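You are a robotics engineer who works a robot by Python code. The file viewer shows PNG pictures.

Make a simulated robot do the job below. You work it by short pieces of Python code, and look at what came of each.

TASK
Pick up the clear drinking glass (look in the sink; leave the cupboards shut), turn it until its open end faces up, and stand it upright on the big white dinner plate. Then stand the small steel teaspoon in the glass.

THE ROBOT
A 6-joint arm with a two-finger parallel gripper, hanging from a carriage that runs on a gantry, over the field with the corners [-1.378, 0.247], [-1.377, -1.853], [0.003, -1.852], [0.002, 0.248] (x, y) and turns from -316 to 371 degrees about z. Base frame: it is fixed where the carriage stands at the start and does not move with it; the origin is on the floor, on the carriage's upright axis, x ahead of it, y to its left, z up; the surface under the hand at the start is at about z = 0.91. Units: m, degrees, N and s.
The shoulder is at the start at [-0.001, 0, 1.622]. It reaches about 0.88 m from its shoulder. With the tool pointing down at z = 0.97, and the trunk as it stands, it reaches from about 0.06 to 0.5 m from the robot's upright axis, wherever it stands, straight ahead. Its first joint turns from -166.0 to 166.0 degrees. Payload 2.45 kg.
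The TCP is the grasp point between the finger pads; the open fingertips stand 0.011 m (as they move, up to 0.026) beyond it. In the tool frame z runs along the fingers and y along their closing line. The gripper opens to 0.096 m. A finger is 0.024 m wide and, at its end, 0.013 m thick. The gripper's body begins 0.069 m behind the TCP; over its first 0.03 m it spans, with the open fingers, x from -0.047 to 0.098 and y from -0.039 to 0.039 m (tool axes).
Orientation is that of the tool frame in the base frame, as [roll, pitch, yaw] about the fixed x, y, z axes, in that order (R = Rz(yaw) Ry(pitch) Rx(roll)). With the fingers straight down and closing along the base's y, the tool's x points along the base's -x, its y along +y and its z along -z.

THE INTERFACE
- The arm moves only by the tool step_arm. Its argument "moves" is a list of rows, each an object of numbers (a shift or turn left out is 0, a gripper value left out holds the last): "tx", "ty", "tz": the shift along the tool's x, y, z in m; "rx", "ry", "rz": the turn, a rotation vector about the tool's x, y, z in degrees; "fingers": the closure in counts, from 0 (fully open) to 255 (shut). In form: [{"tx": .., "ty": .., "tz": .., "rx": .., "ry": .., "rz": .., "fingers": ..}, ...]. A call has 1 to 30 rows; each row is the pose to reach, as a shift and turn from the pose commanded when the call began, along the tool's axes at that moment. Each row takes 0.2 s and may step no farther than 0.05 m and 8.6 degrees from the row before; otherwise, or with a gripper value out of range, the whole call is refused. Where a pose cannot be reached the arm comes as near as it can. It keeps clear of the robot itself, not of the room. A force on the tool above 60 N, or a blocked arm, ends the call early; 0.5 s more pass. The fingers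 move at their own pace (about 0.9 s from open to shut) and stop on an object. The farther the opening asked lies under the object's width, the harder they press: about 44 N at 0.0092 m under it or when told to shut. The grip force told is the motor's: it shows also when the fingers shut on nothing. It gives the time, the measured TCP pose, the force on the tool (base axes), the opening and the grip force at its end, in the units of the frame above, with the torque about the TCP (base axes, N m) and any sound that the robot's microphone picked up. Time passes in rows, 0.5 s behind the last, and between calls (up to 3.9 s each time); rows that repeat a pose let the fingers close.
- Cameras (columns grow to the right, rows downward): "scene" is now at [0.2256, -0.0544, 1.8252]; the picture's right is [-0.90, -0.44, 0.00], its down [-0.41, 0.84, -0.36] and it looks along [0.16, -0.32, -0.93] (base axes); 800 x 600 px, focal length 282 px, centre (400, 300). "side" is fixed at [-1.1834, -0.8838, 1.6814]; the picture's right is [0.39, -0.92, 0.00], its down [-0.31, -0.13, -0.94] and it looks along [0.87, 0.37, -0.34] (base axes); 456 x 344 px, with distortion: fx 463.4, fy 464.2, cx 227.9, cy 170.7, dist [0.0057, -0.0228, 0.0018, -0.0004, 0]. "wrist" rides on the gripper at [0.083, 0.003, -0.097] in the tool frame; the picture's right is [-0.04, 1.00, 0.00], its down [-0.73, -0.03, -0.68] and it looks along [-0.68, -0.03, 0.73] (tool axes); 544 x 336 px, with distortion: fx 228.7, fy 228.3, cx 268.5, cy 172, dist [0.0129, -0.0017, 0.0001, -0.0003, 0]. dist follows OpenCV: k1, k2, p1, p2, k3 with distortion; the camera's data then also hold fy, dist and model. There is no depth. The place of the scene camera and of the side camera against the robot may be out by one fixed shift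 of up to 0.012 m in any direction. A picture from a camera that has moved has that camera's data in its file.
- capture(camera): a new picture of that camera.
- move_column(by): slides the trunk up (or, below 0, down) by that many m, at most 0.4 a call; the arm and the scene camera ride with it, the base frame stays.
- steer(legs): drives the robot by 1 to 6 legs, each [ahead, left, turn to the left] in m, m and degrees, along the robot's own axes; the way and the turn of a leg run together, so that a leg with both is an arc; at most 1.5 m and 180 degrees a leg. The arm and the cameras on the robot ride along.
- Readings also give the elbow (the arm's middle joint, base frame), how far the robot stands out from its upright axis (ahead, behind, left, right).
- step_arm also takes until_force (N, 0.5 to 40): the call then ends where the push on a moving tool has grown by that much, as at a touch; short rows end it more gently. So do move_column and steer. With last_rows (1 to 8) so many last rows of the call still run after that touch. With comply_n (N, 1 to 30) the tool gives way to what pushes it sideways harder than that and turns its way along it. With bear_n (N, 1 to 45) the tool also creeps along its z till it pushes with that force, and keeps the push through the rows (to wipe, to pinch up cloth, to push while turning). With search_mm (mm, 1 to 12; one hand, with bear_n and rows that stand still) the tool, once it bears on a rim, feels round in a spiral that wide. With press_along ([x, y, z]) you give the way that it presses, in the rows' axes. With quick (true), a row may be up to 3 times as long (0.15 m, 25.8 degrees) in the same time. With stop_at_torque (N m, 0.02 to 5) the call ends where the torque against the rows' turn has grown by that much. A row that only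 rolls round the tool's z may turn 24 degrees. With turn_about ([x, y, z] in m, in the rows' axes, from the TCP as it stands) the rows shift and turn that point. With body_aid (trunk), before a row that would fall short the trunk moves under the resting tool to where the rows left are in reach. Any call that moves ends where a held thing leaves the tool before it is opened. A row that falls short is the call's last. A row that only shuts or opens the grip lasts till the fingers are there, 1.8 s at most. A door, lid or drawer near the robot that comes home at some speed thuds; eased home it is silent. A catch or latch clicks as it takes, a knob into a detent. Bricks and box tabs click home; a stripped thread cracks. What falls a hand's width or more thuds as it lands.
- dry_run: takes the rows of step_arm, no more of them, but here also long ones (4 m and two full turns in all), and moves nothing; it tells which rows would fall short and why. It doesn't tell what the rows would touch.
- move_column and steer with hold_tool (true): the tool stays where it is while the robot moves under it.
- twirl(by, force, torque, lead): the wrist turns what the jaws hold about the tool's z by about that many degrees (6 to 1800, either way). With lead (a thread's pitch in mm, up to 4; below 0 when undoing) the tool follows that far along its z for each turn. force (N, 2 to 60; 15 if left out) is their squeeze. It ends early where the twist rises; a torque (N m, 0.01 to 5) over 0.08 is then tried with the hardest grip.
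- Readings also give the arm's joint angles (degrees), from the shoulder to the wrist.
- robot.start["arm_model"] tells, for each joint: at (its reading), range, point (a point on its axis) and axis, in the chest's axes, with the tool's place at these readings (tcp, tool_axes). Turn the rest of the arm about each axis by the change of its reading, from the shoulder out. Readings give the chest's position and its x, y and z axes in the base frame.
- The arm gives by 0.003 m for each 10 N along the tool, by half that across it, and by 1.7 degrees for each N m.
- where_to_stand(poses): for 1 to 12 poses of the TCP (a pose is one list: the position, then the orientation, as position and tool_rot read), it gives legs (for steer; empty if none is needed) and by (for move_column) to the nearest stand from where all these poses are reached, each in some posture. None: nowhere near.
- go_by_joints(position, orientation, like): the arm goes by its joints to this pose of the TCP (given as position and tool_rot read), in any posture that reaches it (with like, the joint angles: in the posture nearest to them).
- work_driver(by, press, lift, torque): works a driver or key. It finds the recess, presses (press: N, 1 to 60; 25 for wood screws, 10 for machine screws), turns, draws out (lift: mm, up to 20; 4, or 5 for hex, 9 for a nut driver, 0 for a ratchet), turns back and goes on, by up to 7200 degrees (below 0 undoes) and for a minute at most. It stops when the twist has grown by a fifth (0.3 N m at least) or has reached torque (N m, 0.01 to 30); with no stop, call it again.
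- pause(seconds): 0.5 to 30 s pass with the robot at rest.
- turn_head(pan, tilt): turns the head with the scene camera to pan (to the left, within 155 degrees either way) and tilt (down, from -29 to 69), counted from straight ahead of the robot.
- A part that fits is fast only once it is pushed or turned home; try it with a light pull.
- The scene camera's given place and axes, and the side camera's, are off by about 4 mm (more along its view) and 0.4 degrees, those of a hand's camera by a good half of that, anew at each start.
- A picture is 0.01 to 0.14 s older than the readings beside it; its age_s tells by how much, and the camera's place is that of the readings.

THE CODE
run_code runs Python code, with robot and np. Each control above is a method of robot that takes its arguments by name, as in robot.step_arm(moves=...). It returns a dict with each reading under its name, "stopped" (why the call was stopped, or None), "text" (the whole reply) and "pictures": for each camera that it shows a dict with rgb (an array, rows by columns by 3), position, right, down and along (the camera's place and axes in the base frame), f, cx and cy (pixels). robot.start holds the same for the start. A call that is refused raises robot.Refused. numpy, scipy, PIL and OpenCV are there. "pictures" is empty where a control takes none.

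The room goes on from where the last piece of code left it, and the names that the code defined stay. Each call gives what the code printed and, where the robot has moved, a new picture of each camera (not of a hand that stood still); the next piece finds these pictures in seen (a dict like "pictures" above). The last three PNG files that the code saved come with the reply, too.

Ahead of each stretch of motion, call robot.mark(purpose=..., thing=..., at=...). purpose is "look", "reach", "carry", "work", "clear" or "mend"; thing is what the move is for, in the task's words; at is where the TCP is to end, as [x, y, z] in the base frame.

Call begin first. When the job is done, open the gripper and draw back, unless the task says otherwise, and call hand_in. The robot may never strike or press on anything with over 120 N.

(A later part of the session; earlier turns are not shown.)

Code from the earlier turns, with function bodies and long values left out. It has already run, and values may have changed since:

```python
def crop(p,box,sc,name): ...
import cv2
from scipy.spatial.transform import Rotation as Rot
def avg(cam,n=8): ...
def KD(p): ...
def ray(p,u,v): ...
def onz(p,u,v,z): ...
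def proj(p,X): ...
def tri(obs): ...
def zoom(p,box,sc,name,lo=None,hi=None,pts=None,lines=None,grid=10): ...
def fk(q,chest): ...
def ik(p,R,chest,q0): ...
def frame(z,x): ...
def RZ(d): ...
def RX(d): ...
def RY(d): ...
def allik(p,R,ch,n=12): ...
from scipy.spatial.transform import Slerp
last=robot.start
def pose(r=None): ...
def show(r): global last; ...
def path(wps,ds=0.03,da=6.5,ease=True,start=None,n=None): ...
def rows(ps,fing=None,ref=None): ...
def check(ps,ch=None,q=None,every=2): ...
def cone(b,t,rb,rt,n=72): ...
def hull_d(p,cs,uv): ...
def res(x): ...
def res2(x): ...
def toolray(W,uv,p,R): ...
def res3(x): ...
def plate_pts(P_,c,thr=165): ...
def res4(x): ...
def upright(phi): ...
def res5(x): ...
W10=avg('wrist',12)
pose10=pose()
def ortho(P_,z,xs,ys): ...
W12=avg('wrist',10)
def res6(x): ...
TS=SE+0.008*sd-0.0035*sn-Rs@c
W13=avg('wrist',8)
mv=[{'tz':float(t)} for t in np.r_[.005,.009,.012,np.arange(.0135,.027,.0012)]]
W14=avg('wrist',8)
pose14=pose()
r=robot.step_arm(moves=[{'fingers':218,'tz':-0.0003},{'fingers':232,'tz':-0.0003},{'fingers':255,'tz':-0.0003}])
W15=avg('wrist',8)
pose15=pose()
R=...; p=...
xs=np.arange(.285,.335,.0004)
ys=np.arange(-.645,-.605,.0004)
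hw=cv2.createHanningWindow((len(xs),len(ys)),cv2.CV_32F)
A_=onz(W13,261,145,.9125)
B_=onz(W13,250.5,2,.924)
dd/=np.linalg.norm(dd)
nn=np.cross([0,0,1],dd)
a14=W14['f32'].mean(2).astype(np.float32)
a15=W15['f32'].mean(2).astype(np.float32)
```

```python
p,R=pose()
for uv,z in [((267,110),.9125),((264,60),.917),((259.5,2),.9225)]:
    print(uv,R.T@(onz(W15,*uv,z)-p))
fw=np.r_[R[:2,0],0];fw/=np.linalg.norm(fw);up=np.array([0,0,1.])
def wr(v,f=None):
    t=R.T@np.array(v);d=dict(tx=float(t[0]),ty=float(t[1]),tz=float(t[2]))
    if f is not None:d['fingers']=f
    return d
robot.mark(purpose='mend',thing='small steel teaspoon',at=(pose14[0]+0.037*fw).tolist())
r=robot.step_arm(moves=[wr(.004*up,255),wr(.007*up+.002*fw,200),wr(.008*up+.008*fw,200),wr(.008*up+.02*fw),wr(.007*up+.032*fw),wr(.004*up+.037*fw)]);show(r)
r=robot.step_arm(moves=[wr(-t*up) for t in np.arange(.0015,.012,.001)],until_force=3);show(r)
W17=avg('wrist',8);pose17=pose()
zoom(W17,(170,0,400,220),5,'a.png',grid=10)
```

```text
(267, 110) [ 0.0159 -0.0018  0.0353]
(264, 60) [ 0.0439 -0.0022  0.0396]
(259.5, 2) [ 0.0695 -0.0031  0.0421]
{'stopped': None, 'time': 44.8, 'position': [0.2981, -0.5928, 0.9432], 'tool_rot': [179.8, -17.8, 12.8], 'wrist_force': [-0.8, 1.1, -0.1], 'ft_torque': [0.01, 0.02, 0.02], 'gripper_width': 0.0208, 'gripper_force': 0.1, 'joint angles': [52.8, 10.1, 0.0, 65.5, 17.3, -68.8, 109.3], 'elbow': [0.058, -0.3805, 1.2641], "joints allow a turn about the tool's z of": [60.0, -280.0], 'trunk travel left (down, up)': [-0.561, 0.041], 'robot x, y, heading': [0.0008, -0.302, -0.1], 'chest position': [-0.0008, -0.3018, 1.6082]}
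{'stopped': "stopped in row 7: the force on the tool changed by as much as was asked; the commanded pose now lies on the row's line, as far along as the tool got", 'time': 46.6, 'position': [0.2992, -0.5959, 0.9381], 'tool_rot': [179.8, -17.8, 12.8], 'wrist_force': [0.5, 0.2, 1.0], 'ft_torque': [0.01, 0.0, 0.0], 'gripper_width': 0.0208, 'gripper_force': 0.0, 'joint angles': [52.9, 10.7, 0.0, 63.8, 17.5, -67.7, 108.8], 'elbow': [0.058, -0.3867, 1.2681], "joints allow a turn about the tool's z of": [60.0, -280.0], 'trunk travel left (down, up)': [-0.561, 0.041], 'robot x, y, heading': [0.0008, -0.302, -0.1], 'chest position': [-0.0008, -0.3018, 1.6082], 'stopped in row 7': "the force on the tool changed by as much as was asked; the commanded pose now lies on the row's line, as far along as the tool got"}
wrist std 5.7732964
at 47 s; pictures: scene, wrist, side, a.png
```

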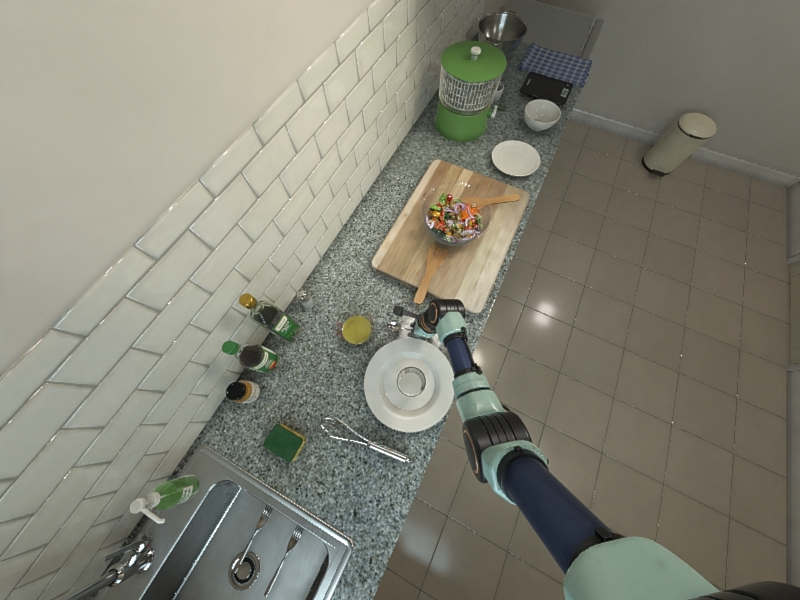

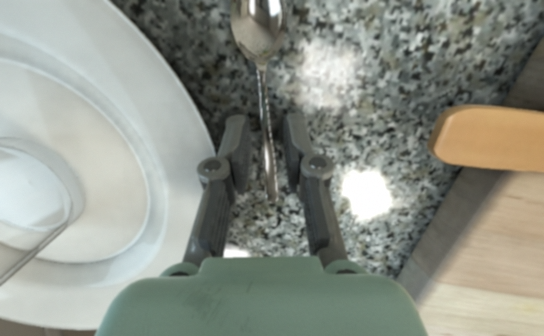

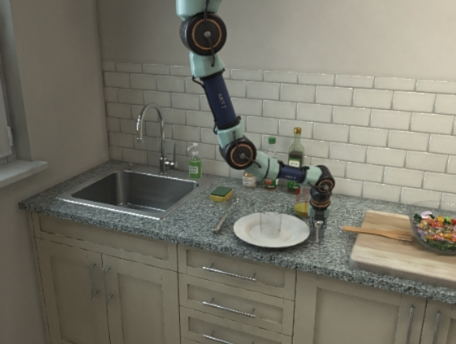

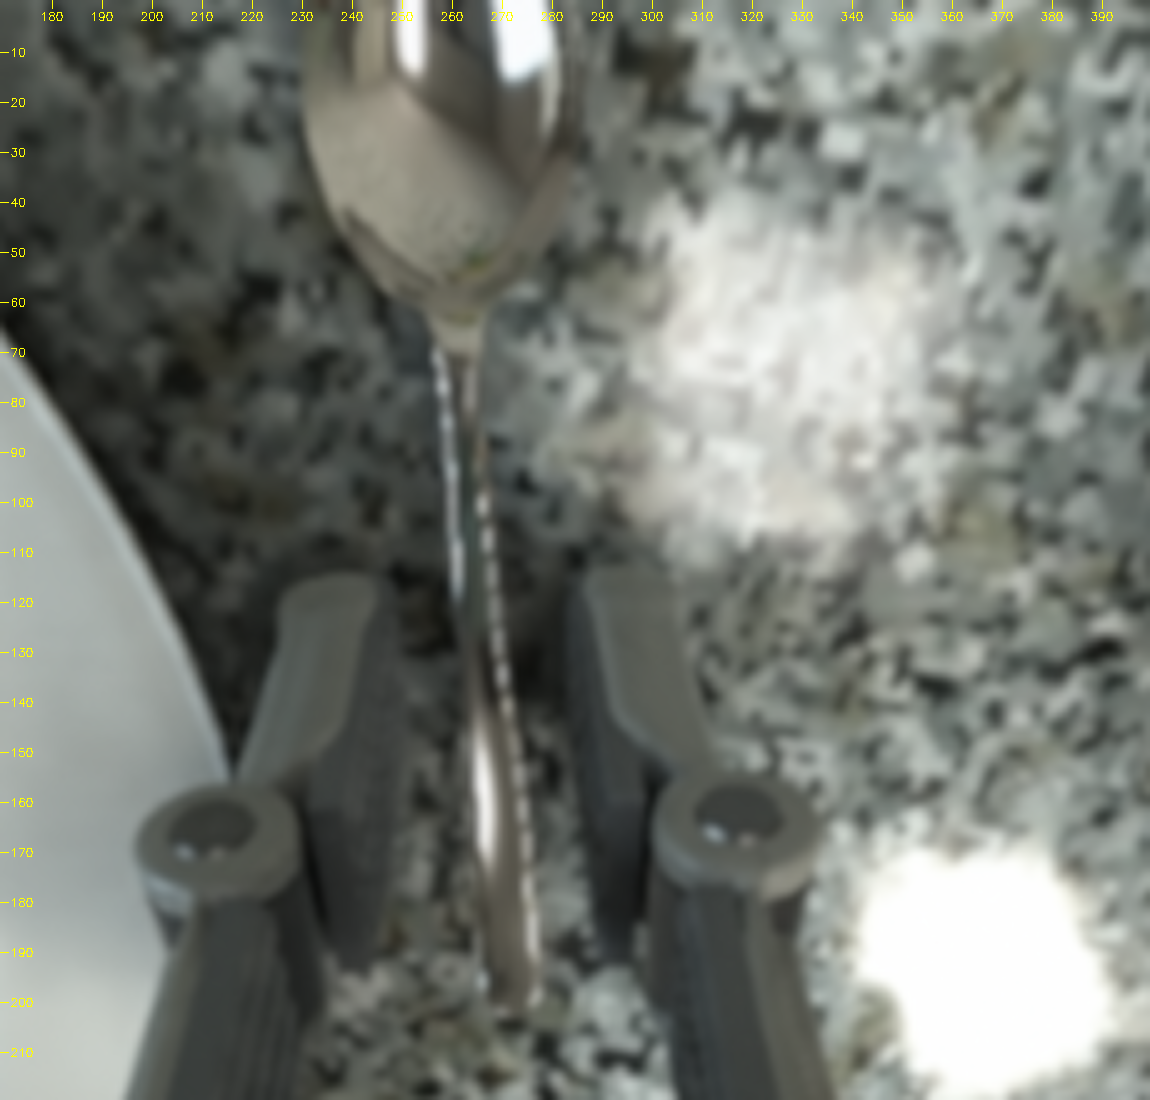

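```python
r=robot.step_arm(moves=[{'fingers':222,'tz':0.0005},{'fingers':238,'tz':0.001},{'fingers':252,'tz':0.0012},{'fingers':252,'tz':0.0012}]);show(r)
W18=avg('wrist',8);pose18=pose()
zoom(W18,(170,0,400,220),4,'a.png',grid=10)
if 0.0025<r['gripper_width']<0.012:
    robot.mark(purpose='carry',thing='small steel teaspoon',at=[0.243,-0.44,1.03])
    p,R=pose()
    ps=[(p+[0,0,z],R) for z in (.005,.018,.038,.062,.085)]
    show(robot.step_arm(moves=rows(ps)))
    W19=avg('wrist',8);S19=avg('scene');D19=avg('side');pose19=pose()
    zoom(W19,(170,0,400,220),4,'b.png',grid=10)
    zoom(S19,(365,280,475,400),8,'c.png')
```

```text
{'stopped': None, 'time': 47.9, 'position': [0.2994, -0.5962, 0.938], 'tool_rot': [179.8, -17.8, 12.8], 'wrist_force': [-0.1, 0.9, 2.6], 'ft_torque': [0.01, 0.03, 0.0], 'gripper_width': 0.0074, 'gripper_force': 43.7, 'joint angles': [52.9, 10.8, 0.0, 63.6, 17.5, -67.7, 108.7], 'elbow': [0.0614, -0.3833, 1.2667], "joints allow a turn about the tool's z of": [60.0, -280.0], 'trunk travel left (down, up)': [-0.561, 0.041], 'robot x, y, heading': [0.0008, -0.302, -0.1], 'chest position': [-0.0008, -0.3018, 1.6082]}
wrist std 5.9215517
{'stopped': None, 'time': 49.4, 'position': [0.2979, -0.5939, 1.0212], 'tool_rot': [179.8, -17.8, 12.8], 'wrist_force': [-0.6, -0.4, -0.4], 'ft_torque': [-0.01, 0.02, -0.01], 'gripper_width': 0.0074, 'gripper_force': 43.7, 'joint angles': [52.9, 7.0, 0.0, 84.8, 16.1, -84.3, 114.0], 'elbow': [0.048, -0.3664, 1.2617], "joints allow a turn about the tool's z of": [50.0, -280.0], 'trunk travel left (down, up)': [-0.561, 0.041], 'robot x, y, heading': [0.0008, -0.302, -0.1], 'chest position': [-0.0008, -0.3018, 1.6082]}
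wrist std 5.731843
scene std 0.7097022
side std 0.6961864
at 49 s; pictures: scene, wrist, side, a.png, b.png, c.png
```

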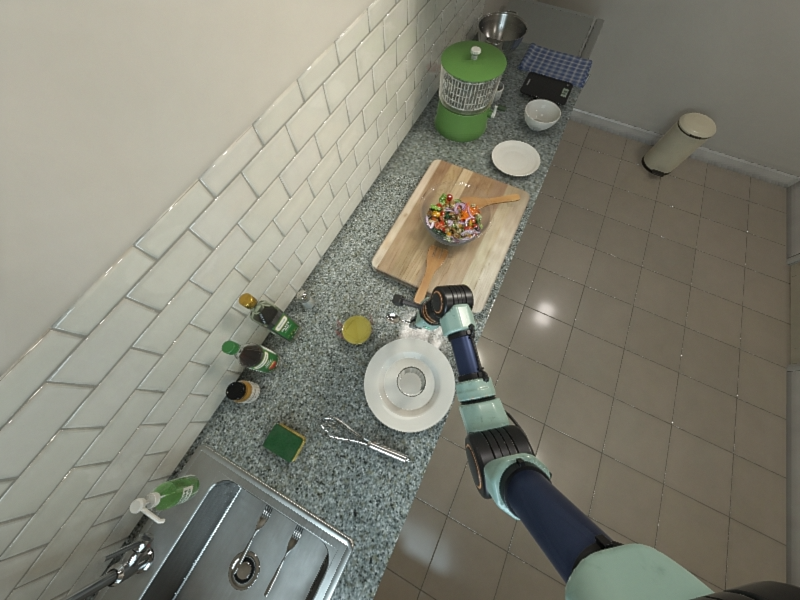

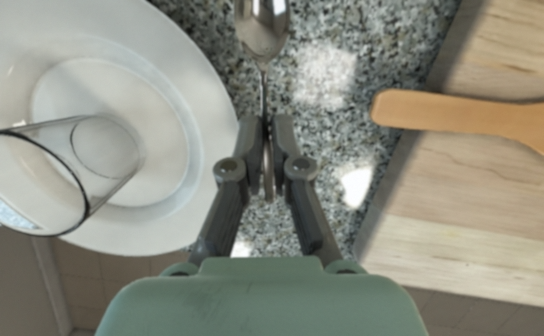

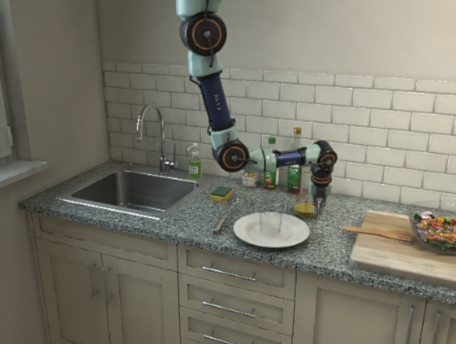

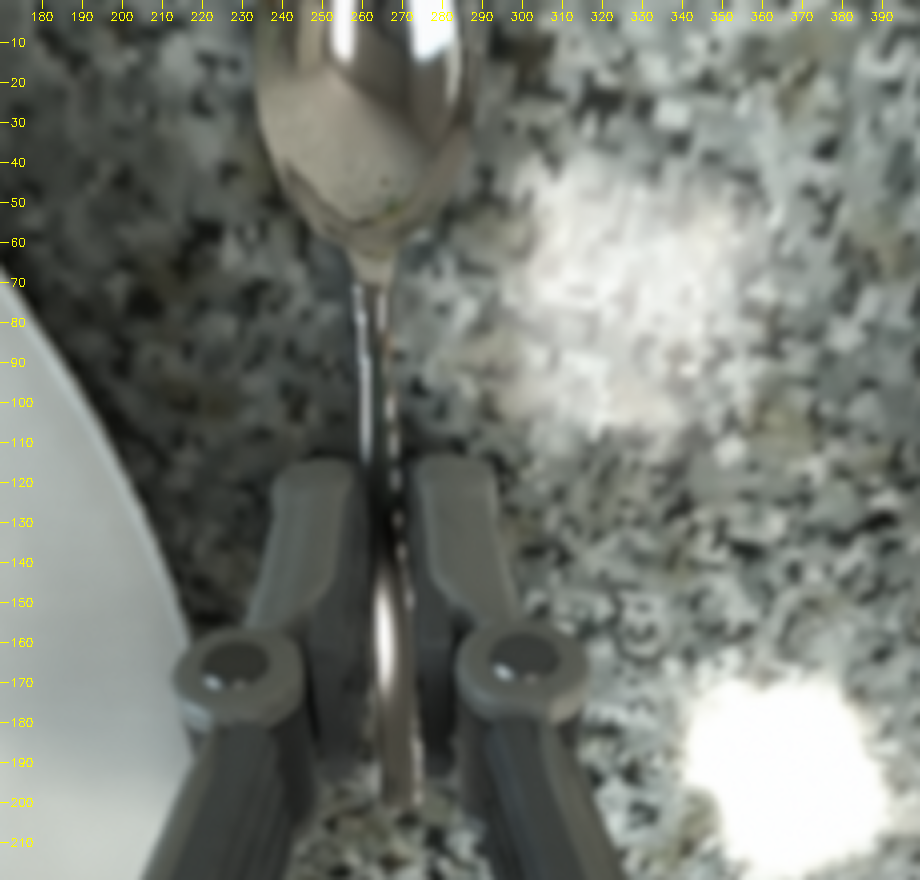

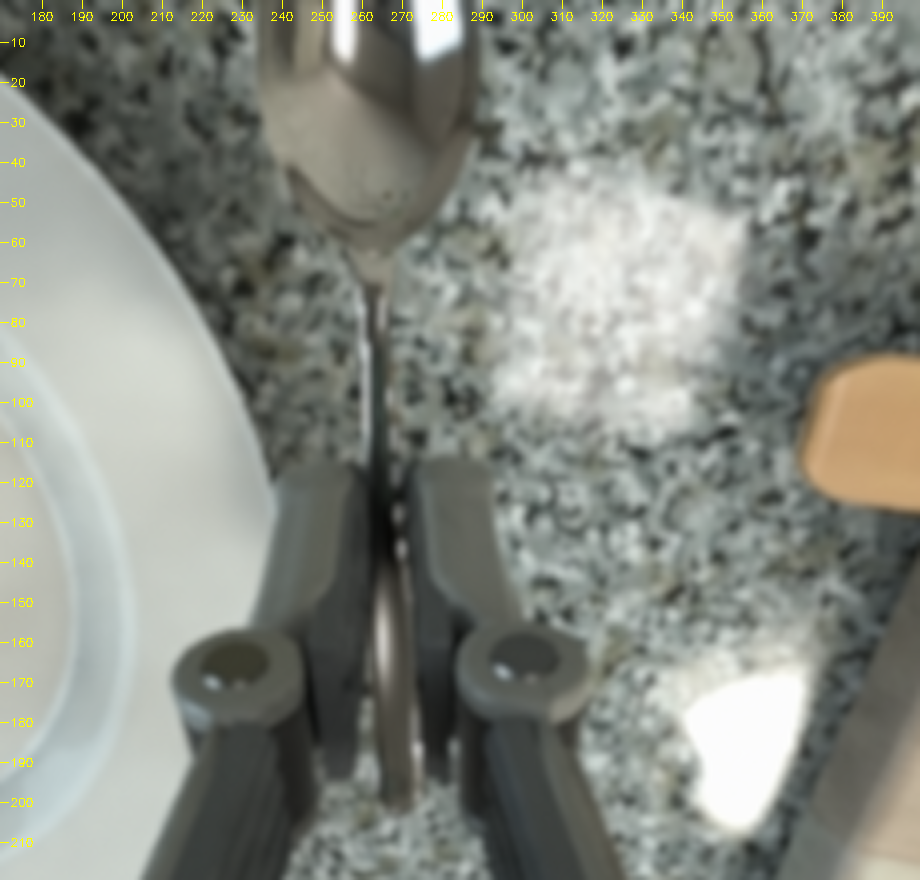

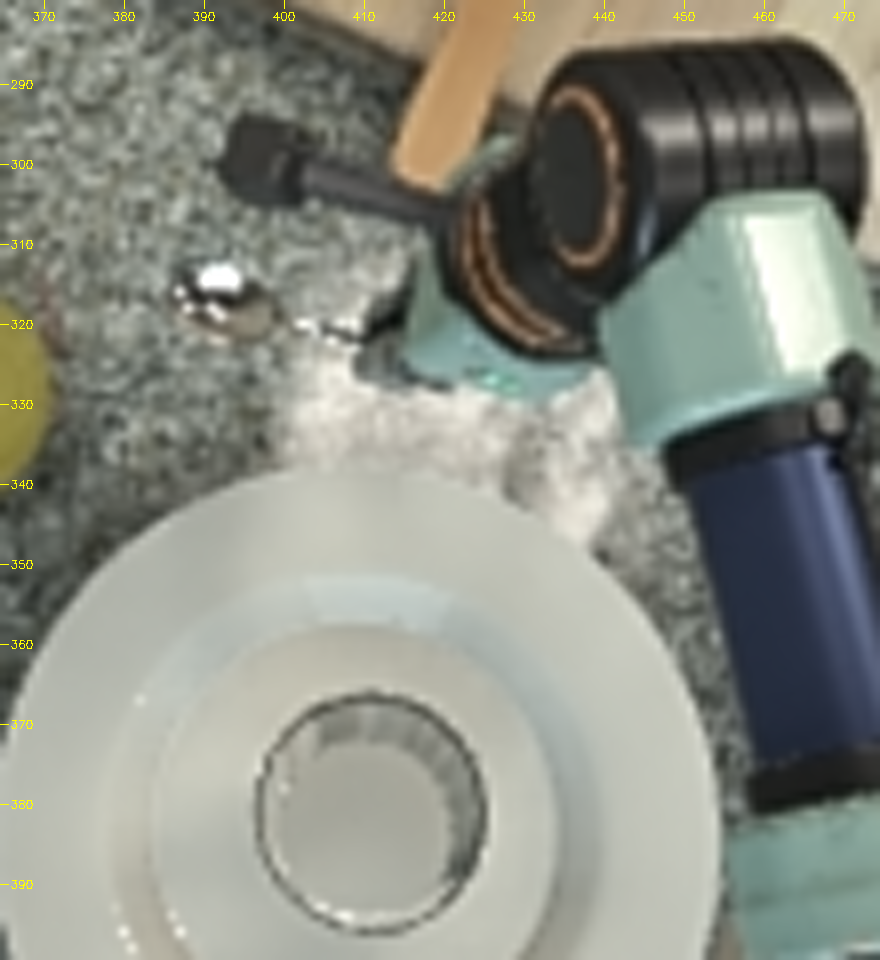

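```python
p18,R18=pose18;bias=np.array([.0045,-.0015,0])
he=R18.T@(onz(W18,269.5,202,.9125)-p18)-bias;nk=R18.T@(onz(W18,263,64,.9235)-p18)-bias
fw=np.r_[R18[:2,0],0];fw/=np.linalg.norm(fw)
tp=nk+R18.T@(0.045*fw+[0,0,-.002]);bk=nk+R18.T@(0.022*fw+[0,0,-.011]);print(he,nk,bk,tp)
GC=np.array([0.2397,-0.440]);ZR=1.006
def spoonR(th,hd):
    t=np.radians(th);return RZ(hd)@frame([-np.sin(t),0,-np.cos(t)],[1,0,0])
ch=last['chest position']
for hd_ in (50,65,80,90,100):
    for z in (1.115,1.012):
        q,e=ik(np.r_[GC,z],spoonR(60,hd_),np.array(ch),[0,0,0,80,-50,-90,100]);print(hd_,z,q.round(0),round(e,4))
TP=np.array([he,nk,bk,bk+[0,.015,-.008],bk+[0,-.015,-.008],tp,[.012,.017,.026],[.012,-.017,.026],[-.012,.017,.026],[-.012,-.017,.026],[.098,.02,-.069],[.098,-.02,-.069],[.12,0,-.11]])
def cyl(X,c,r,zt):
    dr=np.linalg.norm(X[:,:2]-c,axis=1)-r;dz=X[:,2]-zt
    return np.where((dr<0)&(dz<0),np.maximum(dr,dz),np.hypot(np.maximum(dr,0),np.maximum(dz,0))).min()
Rf=spoonR(60,85);uu=RZ(85)[:,0];HV=np.r_[GC,1.115]+0.005*uu
p,R=pose();sl=Slerp([0,1],Rot.from_matrix([R,Rf]))
ps=path([([0.272,-0.535,1.092],sl(.5).as_matrix()),(HV,Rf)],da=6.5)
check(ps)
for a_,B in ps:
    X=a_+TP@B.T;print(round(cyl(X,GC,.041,1.008),3),round(cyl(X,np.array([.457,-.505]),.06,1.03),3),end=' | ')
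```

```text
[-0.0533 -0.0027  0.0111] [ 0.0391 -0.0028  0.0292] [ 0.0567 -0.0028  0.0464] [ 0.0813 -0.0028  0.0449]
50 1.115 [  -0.   -1.    0.   91.  -53. -115.  113.] 0.0423
50 1.012 [  -1.    9.    0.   60.  -44. -111.  131.] 0.0
65 1.115 [  -6.   -4.    0.   95.  -57. -115.  105.] 0.0103
65 1.012 [  -6.    2.    0.   69.  -50. -105.  123.] 0.0
80 1.115 [ -11.  -10.    0.  102.  -59. -109.   99.] 0.0
80 1.012 [-11.  -6.   0.  78. -55. -98. 116.] 0.0
90 1.115 [ -13.  -15.    0.  106.  -60. -101.   96.] 0.0
90 1.012 [-13. -11.   0.  82. -58. -91. 112.] 0.0
100 1.115 [-14. -21.   0. 110. -60. -93.  92.] 0.0
100 1.012 [-14. -16.   0.  87. -60. -84. 109.] 0.0
0 [ 0.297 -0.592  1.025] [ 52.   7.   0.  86.  14. -85. 114.] 0.0 el [ 0.047 -0.363  1.261] wr [ 0.235 -0.603  1.238]
2 [ 0.292 -0.582  1.045] [ 47.   5.   0.  93.   6. -89. 112.] 0.0 el [ 0.044 -0.35   1.258] wr [ 0.252 -0.574  1.263]
4 [ 0.285 -0.569  1.065] [ 41.   2.   0.  99.  -4. -93. 109.] 0.0 el [ 0.038 -0.335  1.256] wr [ 0.269 -0.534  1.283]
6 [ 0.279 -0.553  1.081] [ 34.  -0.   0. 104. -14. -95. 106.] 0.0 el [ 0.029 -0.322  1.254] wr [ 0.281 -0.49   1.293]
8 [ 0.272 -0.535  1.092] [ 26.  -3.   0. 107. -24. -97. 103.] 0.0 el [ 0.016 -0.31   1.253] wr [ 0.289 -0.444  1.293]
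10 [ 0.265 -0.515  1.1  ] [ 18.  -6.   0. 109. -34. -98. 101.] 0.0 el [ 0.001 -0.302  1.252] wr [ 0.291 -0.395  1.285]
12 [ 0.257 -0.491  1.108] [  8.  -8.   0. 109. -43. -99.  99.] 0.0 el [-0.016 -0.299  1.253] wr [ 0.286 -0.345  1.271]
14 [ 0.249 -0.465  1.113] [  -2.  -11.    0.  107.  -52. -102.   99.] 0.0 el [-0.031 -0.303  1.254] wr [ 0.275 -0.294  1.252]
16 [ 0.242 -0.44   1.115] [ -11.  -12.    0.  105.  -58. -105.   98.] 0.0 el [-0.039 -0.309  1.255] wr [ 0.26  -0.252  1.231]
17 [ 0.24  -0.435  1.115] [ -13.  -12.    0.  104.  -59. -106.   98.] 0.0 el [-0.04  -0.311  1.255] wr [ 0.257 -0.244  1.226]
0.105 0.036 | 0.102 0.035 | 0.097 0.036 | 0.091 0.038 | 0.086 0.043 | 0.078 0.049 | 0.068 0.057 | 0.058 0.066 | 0.049 0.076 | 0.041 0.086 | 0.034 0.097 | 0.024 0.105 | 0.015 0.114 | 0.013 0.124 | 0.014 0.134 | 0.014 0.144 | 0.014 0.152 | 0.014 0.156 |
at 49 s; pictures: none, as the robot has not moved
```

```python
HV=np.r_[GC,1.122]+0.003*uu
robot.mark(purpose='carry',thing='small steel teaspoon',at=[float(HV[0]),float(HV[1]),1.018])
ps=path([([0.272,-0.535,1.097],sl(.5).as_matrix()),(HV,Rf)],da=6.5)
show(robot.step_arm(moves=rows(ps)))
W20=avg('wrist',8);S20=avg('scene');D20=avg('side');pose20=pose()
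p,R=pose()
cg=cone(np.r_[GC,.926]+R@bias,np.r_[GC,1.006]+R@bias,.0333,.0402)
zoom(W20,(0,0,544,336),2,'a.png',grid=40,lines=[proj(W20,c) for c in cg])
zoom(D20,(210,140,330,260),9,'b.png')
zoom(S20,(365,340,465,440),9,'c.png')
```

```text
{'stopped': None, 'time': 53.3, 'position': [0.2374, -0.4374, 1.1241], 'tool_rot': [179.6, 60.2, 84.9], 'wrist_force': [1.8, 0.6, -2.2], 'ft_torque': [0.0, 0.0, 0.01], 'gripper_width': 0.0074, 'gripper_force': 44.1, 'joint angles': [-12.4, -13.0, 0.0, 106.1, -59.8, -106.4, 96.2], 'elbow': [-0.0435, -0.3111, 1.2525], "joints allow a turn about the tool's z of": [70.0, -260.0], 'trunk travel left (down, up)': [-0.561, 0.041], 'robot x, y, heading': [0.0008, -0.302, -0.1], 'chest position': [-0.0009, -0.3018, 1.6082]}
wrist std 4.1450343
scene std 0.7091195
side std 0.6964316
at 53 s; pictures: scene, wrist, side, a.png, b.png, c.png
```

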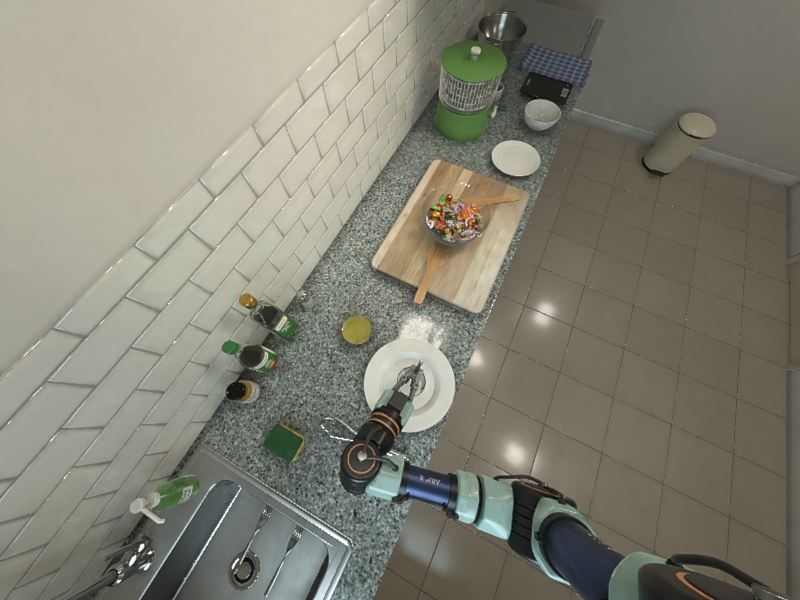

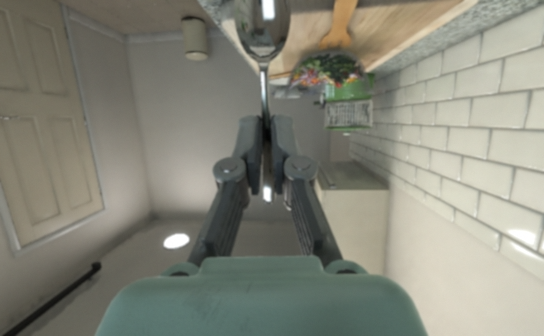

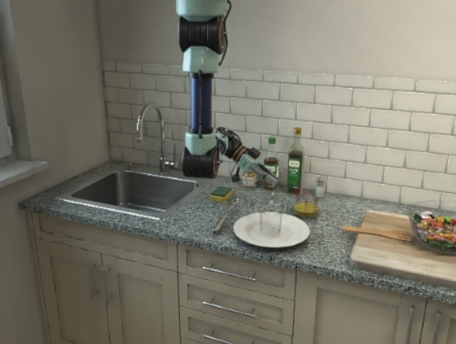

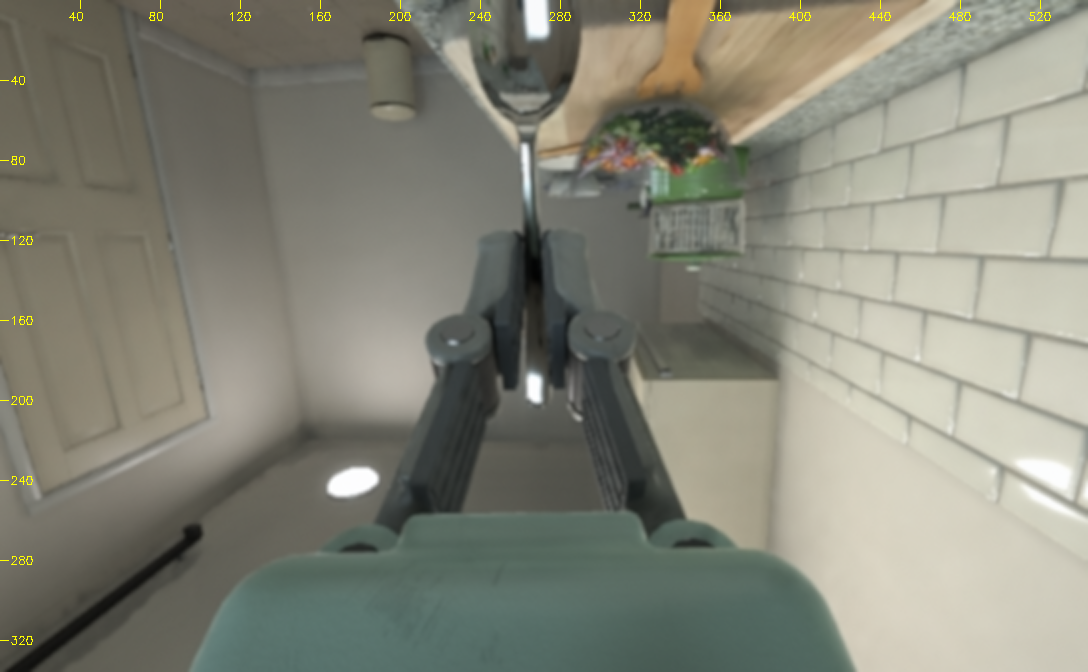

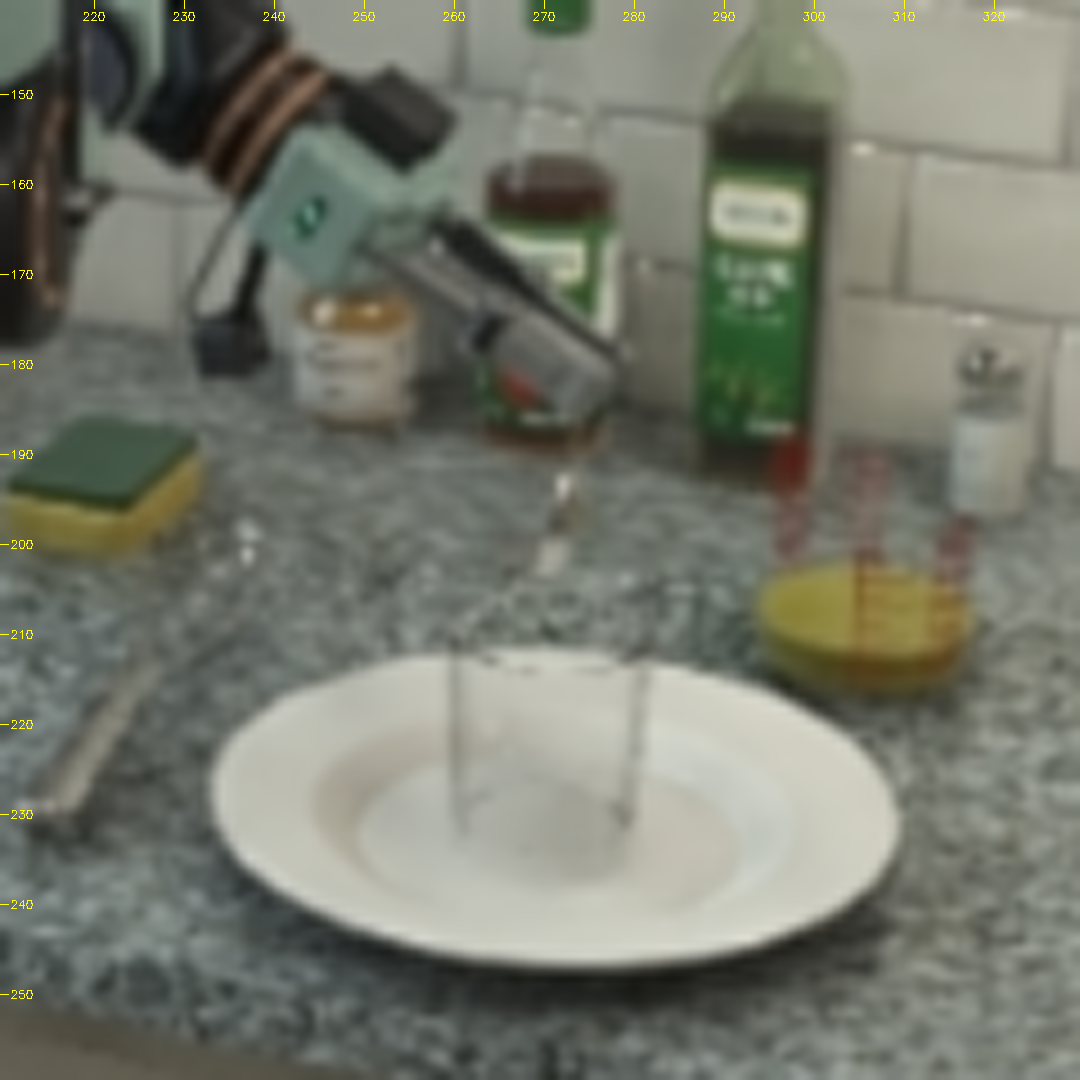

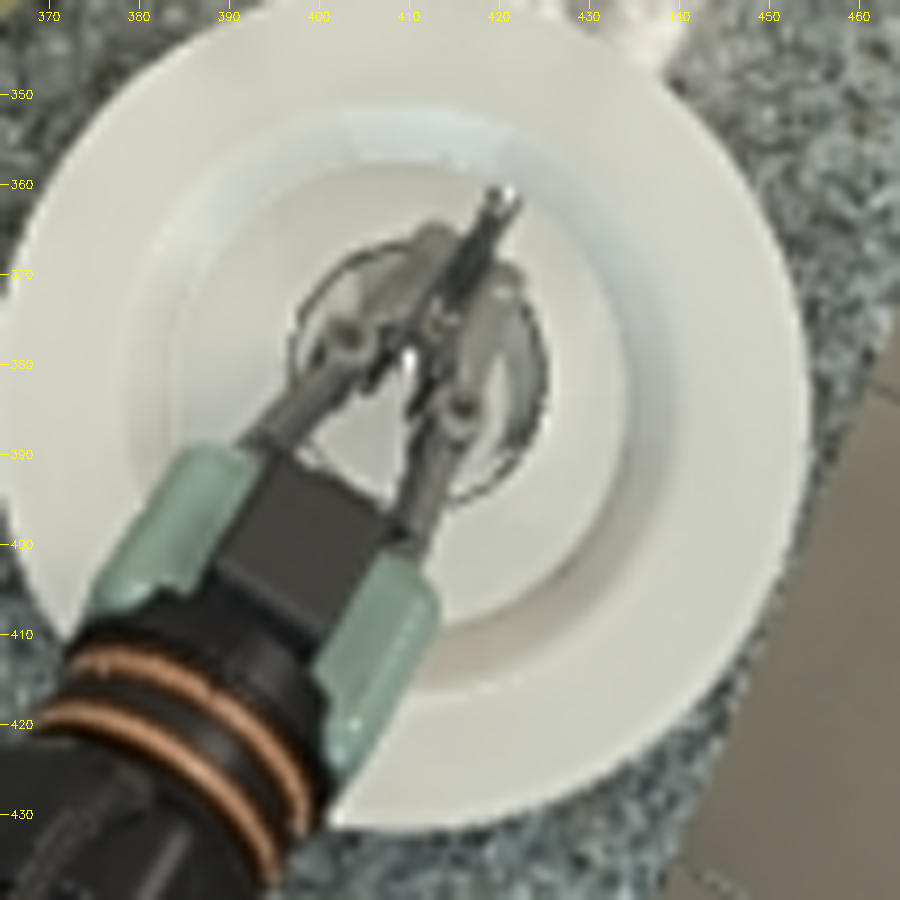

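```python
p,R=pose()
gcs=onz(S19,410.8,381.3,1.006)
kn=p+R@np.array([-.014,0,-.023]);kns=(onz(S20,403.3,377.5,kn[2])+onz(S20,415.8,385,kn[2]))/2
off=kn-kns;print('glass by scene, corrected',gcs+off,'offset',off)
gc=((gcs+off)[:2]+GC)/2
tgt=gc+0.004*uu[:2];print(tgt)
assert np.linalg.norm(tgt-p[:2])<.01
robot.mark(purpose='carry',thing='small steel teaspoon',at=[float(tgt[0]),float(tgt[1]),1.018])
ps=[(np.r_[(tgt+p[:2])/2,1.115],R)]+[(np.r_[tgt,z],R) for z in (1.098,1.078,1.058,1.044,1.037)]
r=robot.step_arm(moves=rows(ps));show(r)
if not r['stopped']:
    p,R=pose()
    r=robot.step_arm(moves=rows([(p-[0,0,t],R) for t in np.r_[.004,.007,np.arange(.009,.032,.0015)]]),until_force=2.5);show(r)
W21=avg('wrist',8);S21=avg('scene');D21=avg('side');pose21=pose()
zoom(W21,(0,0,544,336),2,'a.png',grid=40)
zoom(D21,(210,150,330,260),9,'b.png')
zoom(S21,(365,340,465,440),9,'c.png')
```

```text
glass by scene, corrected [ 0.2369 -0.4394  1.006 ] offset [ 0.0055 -0.0045  0.    ]
[ 0.2387 -0.4357]
{'stopped': None, 'time': 55.0, 'position': [0.2411, -0.4355, 1.0356], 'tool_rot': [179.5, 60.1, 84.9], 'wrist_force': [-0.2, 0.1, -0.6], 'ft_torque': [0.01, -0.02, 0.01], 'gripper_width': 0.0074, 'gripper_force': 44.0, 'joint angles': [-12.8, -9.6, 0.0, 86.2, -56.5, -97.9, 110.8], 'elbow': [-0.0275, -0.3072, 1.2519], "joints allow a turn about the tool's z of": [60.0, -280.0], 'trunk travel left (down, up)': [-0.561, 0.041], 'robot x, y, heading': [0.0008, -0.302, -0.1], 'chest position': [-0.0008, -0.3018, 1.6082]}
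{'stopped': "stopped in row 8: the force on the tool changed by as much as was asked; the commanded pose now lies on the row's line, as far along as the tool got", 'time': 57.0, 'position': [0.2418, -0.4362, 1.0226], 'tool_rot': [179.5, 60.1, 84.9], 'wrist_force': [0.0, 0.3, 1.2], 'ft_torque': [0.02, 0.01, 0.0], 'gripper_width': 0.0074, 'gripper_force': 44.1, 'joint angles': [-12.8, -8.7, 0.0, 82.8, -56.3, -96.5, 112.9], 'elbow': [-0.0192, -0.3046, 1.2509], "joints allow a turn about the tool's z of": [60.0, -280.0], 'trunk travel left (down, up)': [-0.561, 0.041], 'robot x, y, heading': [0.0008, -0.302, -0.1], 'chest position': [-0.0008, -0.3018, 1.6082], 'stopped in row 8': "the force on the tool changed by as much as was asked; the commanded pose now lies on the row's line, as far along as the tool got"}
wrist std 5.0997405
scene std 0.70953417
side std 0.69581485
at 57 s; pictures: scene, wrist, side, a.png, b.png, c.png
```

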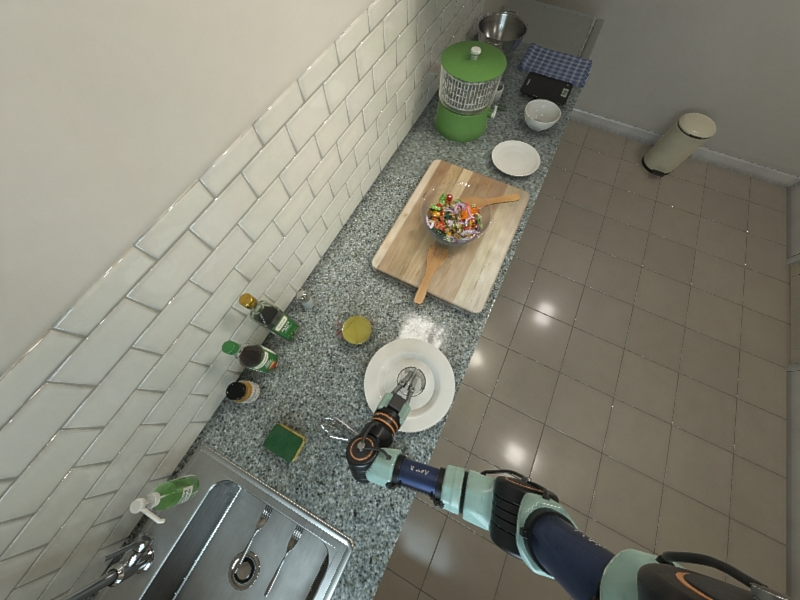

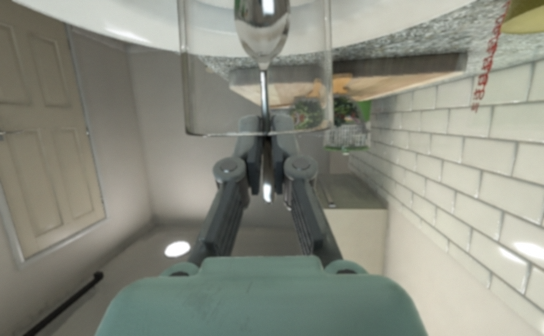

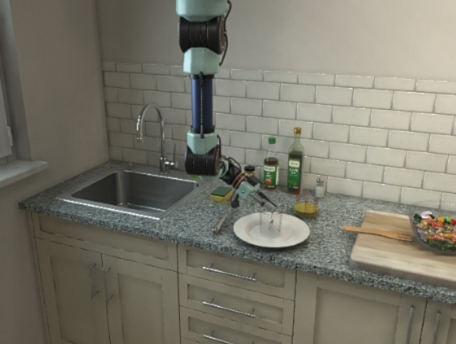

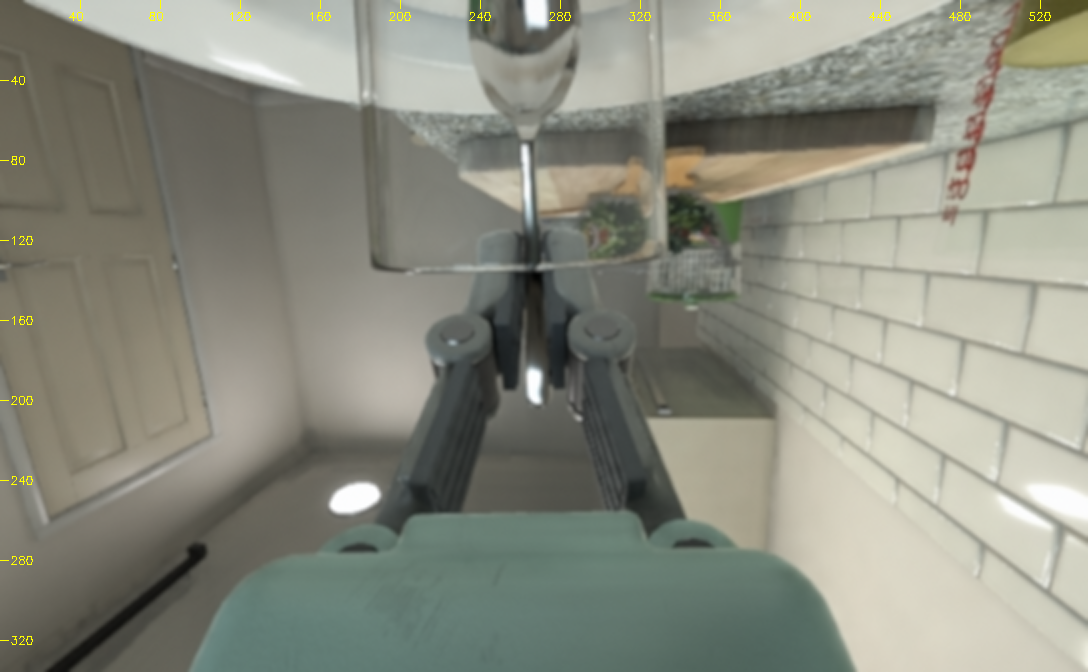

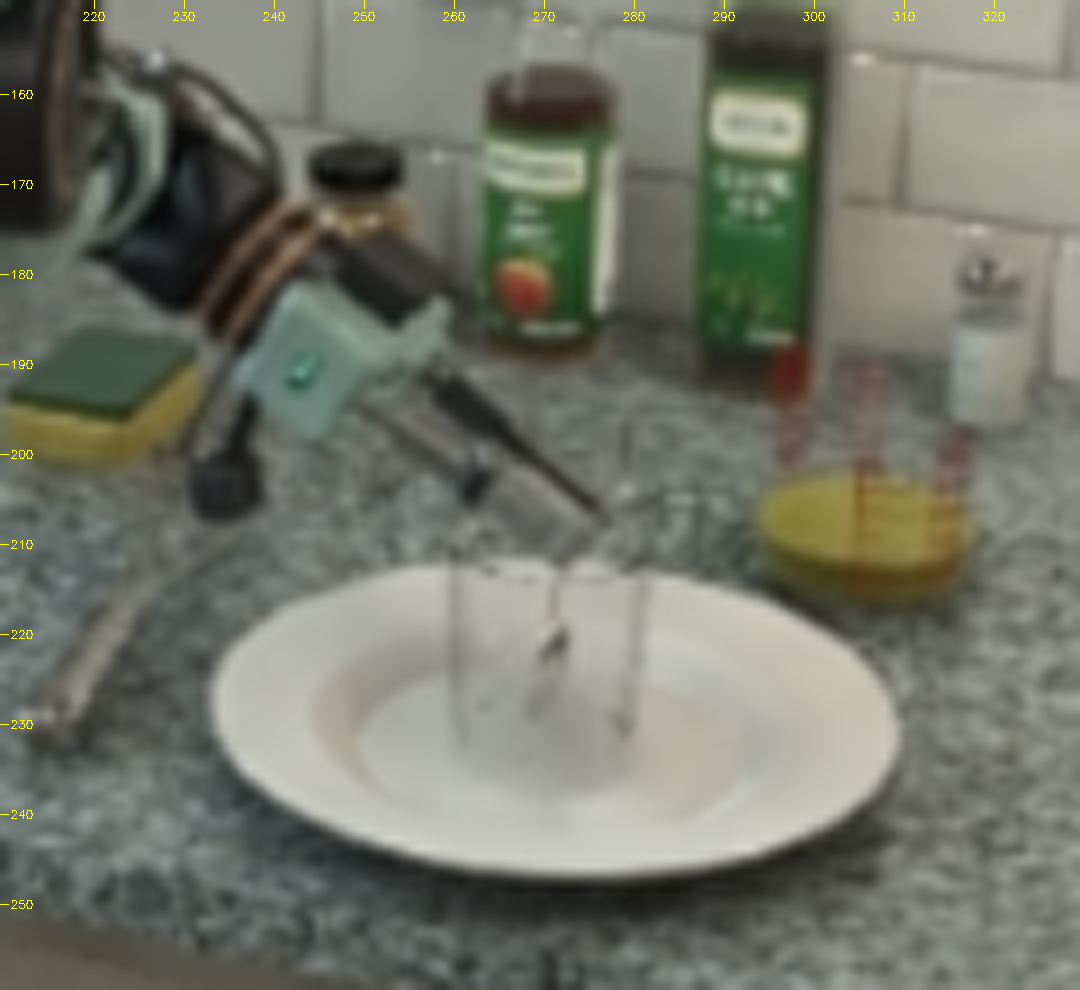

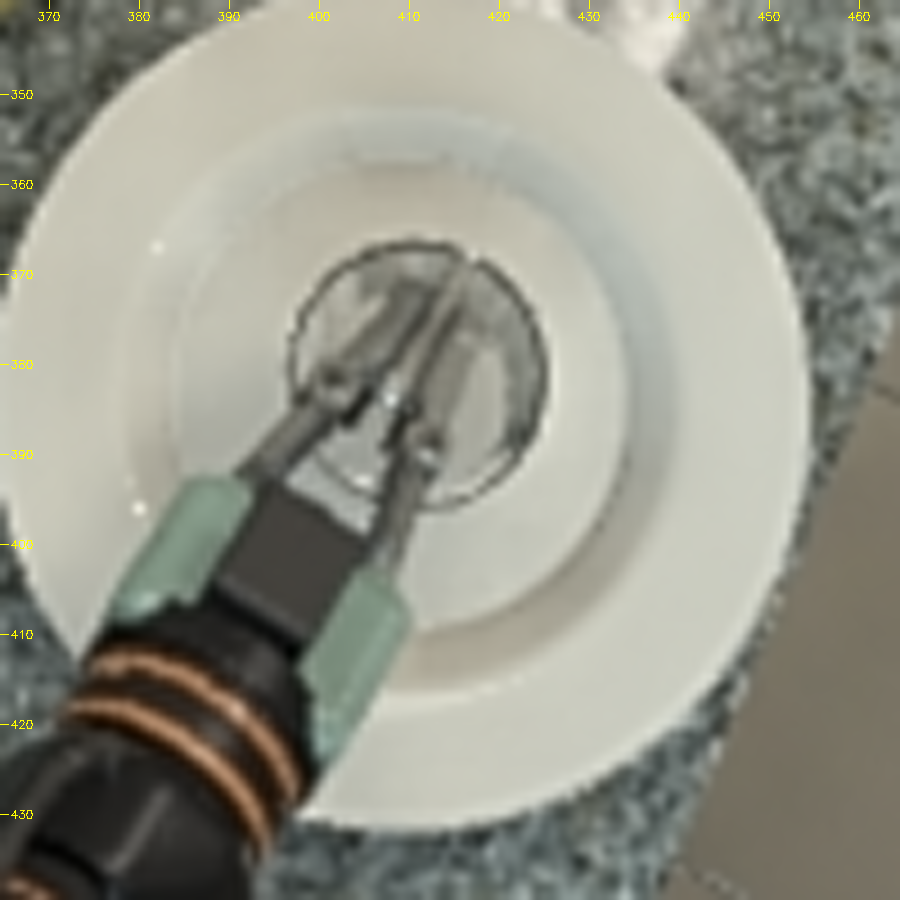

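```python
p,R=pose()
endp=p-0.11*R[:,2]+[0,0,0.06]
robot.mark(purpose='clear',thing='small steel teaspoon',at=endp.tolist())
r=robot.step_arm(moves=[{'fingers':210}]);show(r)
W22=avg('wrist',4);zoom(W22,(0,0,544,336),2,'a.png',grid=40)
fr=np.array([.06,.17,.32,.5,.68,.84,.95,1.])
ps=[(p+(endp-p)*t,R) for t in fr]
r=robot.step_arm(moves=rows(ps,[210,210,210,190,130,70,0,0],ref=(p,R)));show(r)
W23=avg('wrist',8);S23=avg('scene');D23=avg('side')
zoom(D23,(210,150,330,260),9,'b.png')
zoom(S23,(365,340,465,440),9,'c.png')
```

```text
{'stopped': None, 'time': 57.6, 'position': [0.2403, -0.4359, 1.0223], 'tool_rot': [179.5, 60.0, 84.8], 'wrist_force': [0.1, 0.1, 0.0], 'mean force': [0.17, -0.26, 0.54], 'ft_torque': [0.0, -0.01, 0.01], 'gripper_width': 0.0175, 'gripper_force': 0.0, 'joint angles': [-12.7, -8.9, 0.0, 83.0, -56.3, -96.5, 112.9], 'elbow': [-0.0182, -0.3057, 1.2499], "joints allow a turn about the tool's z of": [60.0, -280.0], 'trunk travel left (down, up)': [-0.561, 0.041], 'robot x, y, heading': [0.0008, -0.302, -0.1], 'chest position': [-0.0008, -0.3018, 1.6082]}
wrist std 4.964886
{'stopped': None, 'time': 59.1, 'position': [0.2465, -0.3706, 1.1022], 'tool_rot': [179.3, 59.9, 84.5], 'wrist_force': [0.3, 0.2, -0.3], 'ft_torque': [0.02, 0.0, -0.02], 'gripper_width': 0.0694, 'gripper_force': 0.1, 'joint angles': [-24.8, -8.1, 0.0, 97.7, -56.1, -115.2, 106.7], 'elbow': [-0.012, -0.3097, 1.2509], 'out of reach, approached as far as the arm can': 'row 6 (row 6: joint 5 at its end (1 is at the shoulder); short by 0.022 m and 0.0 degrees)', "joints allow a turn about the tool's z of": [60.0, -270.0], 'trunk travel left (down, up)': [-0.561, 0.041], 'robot x, y, heading': [0.0008, -0.302, -0.1], 'chest position': [-0.0008, -0.3018, 1.6082]}
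wrist std 5.38648
scene std 0.70908743
side std 0.69626915
at 59 s; pictures: scene, wrist, side, a.png, b.png, c.png
```

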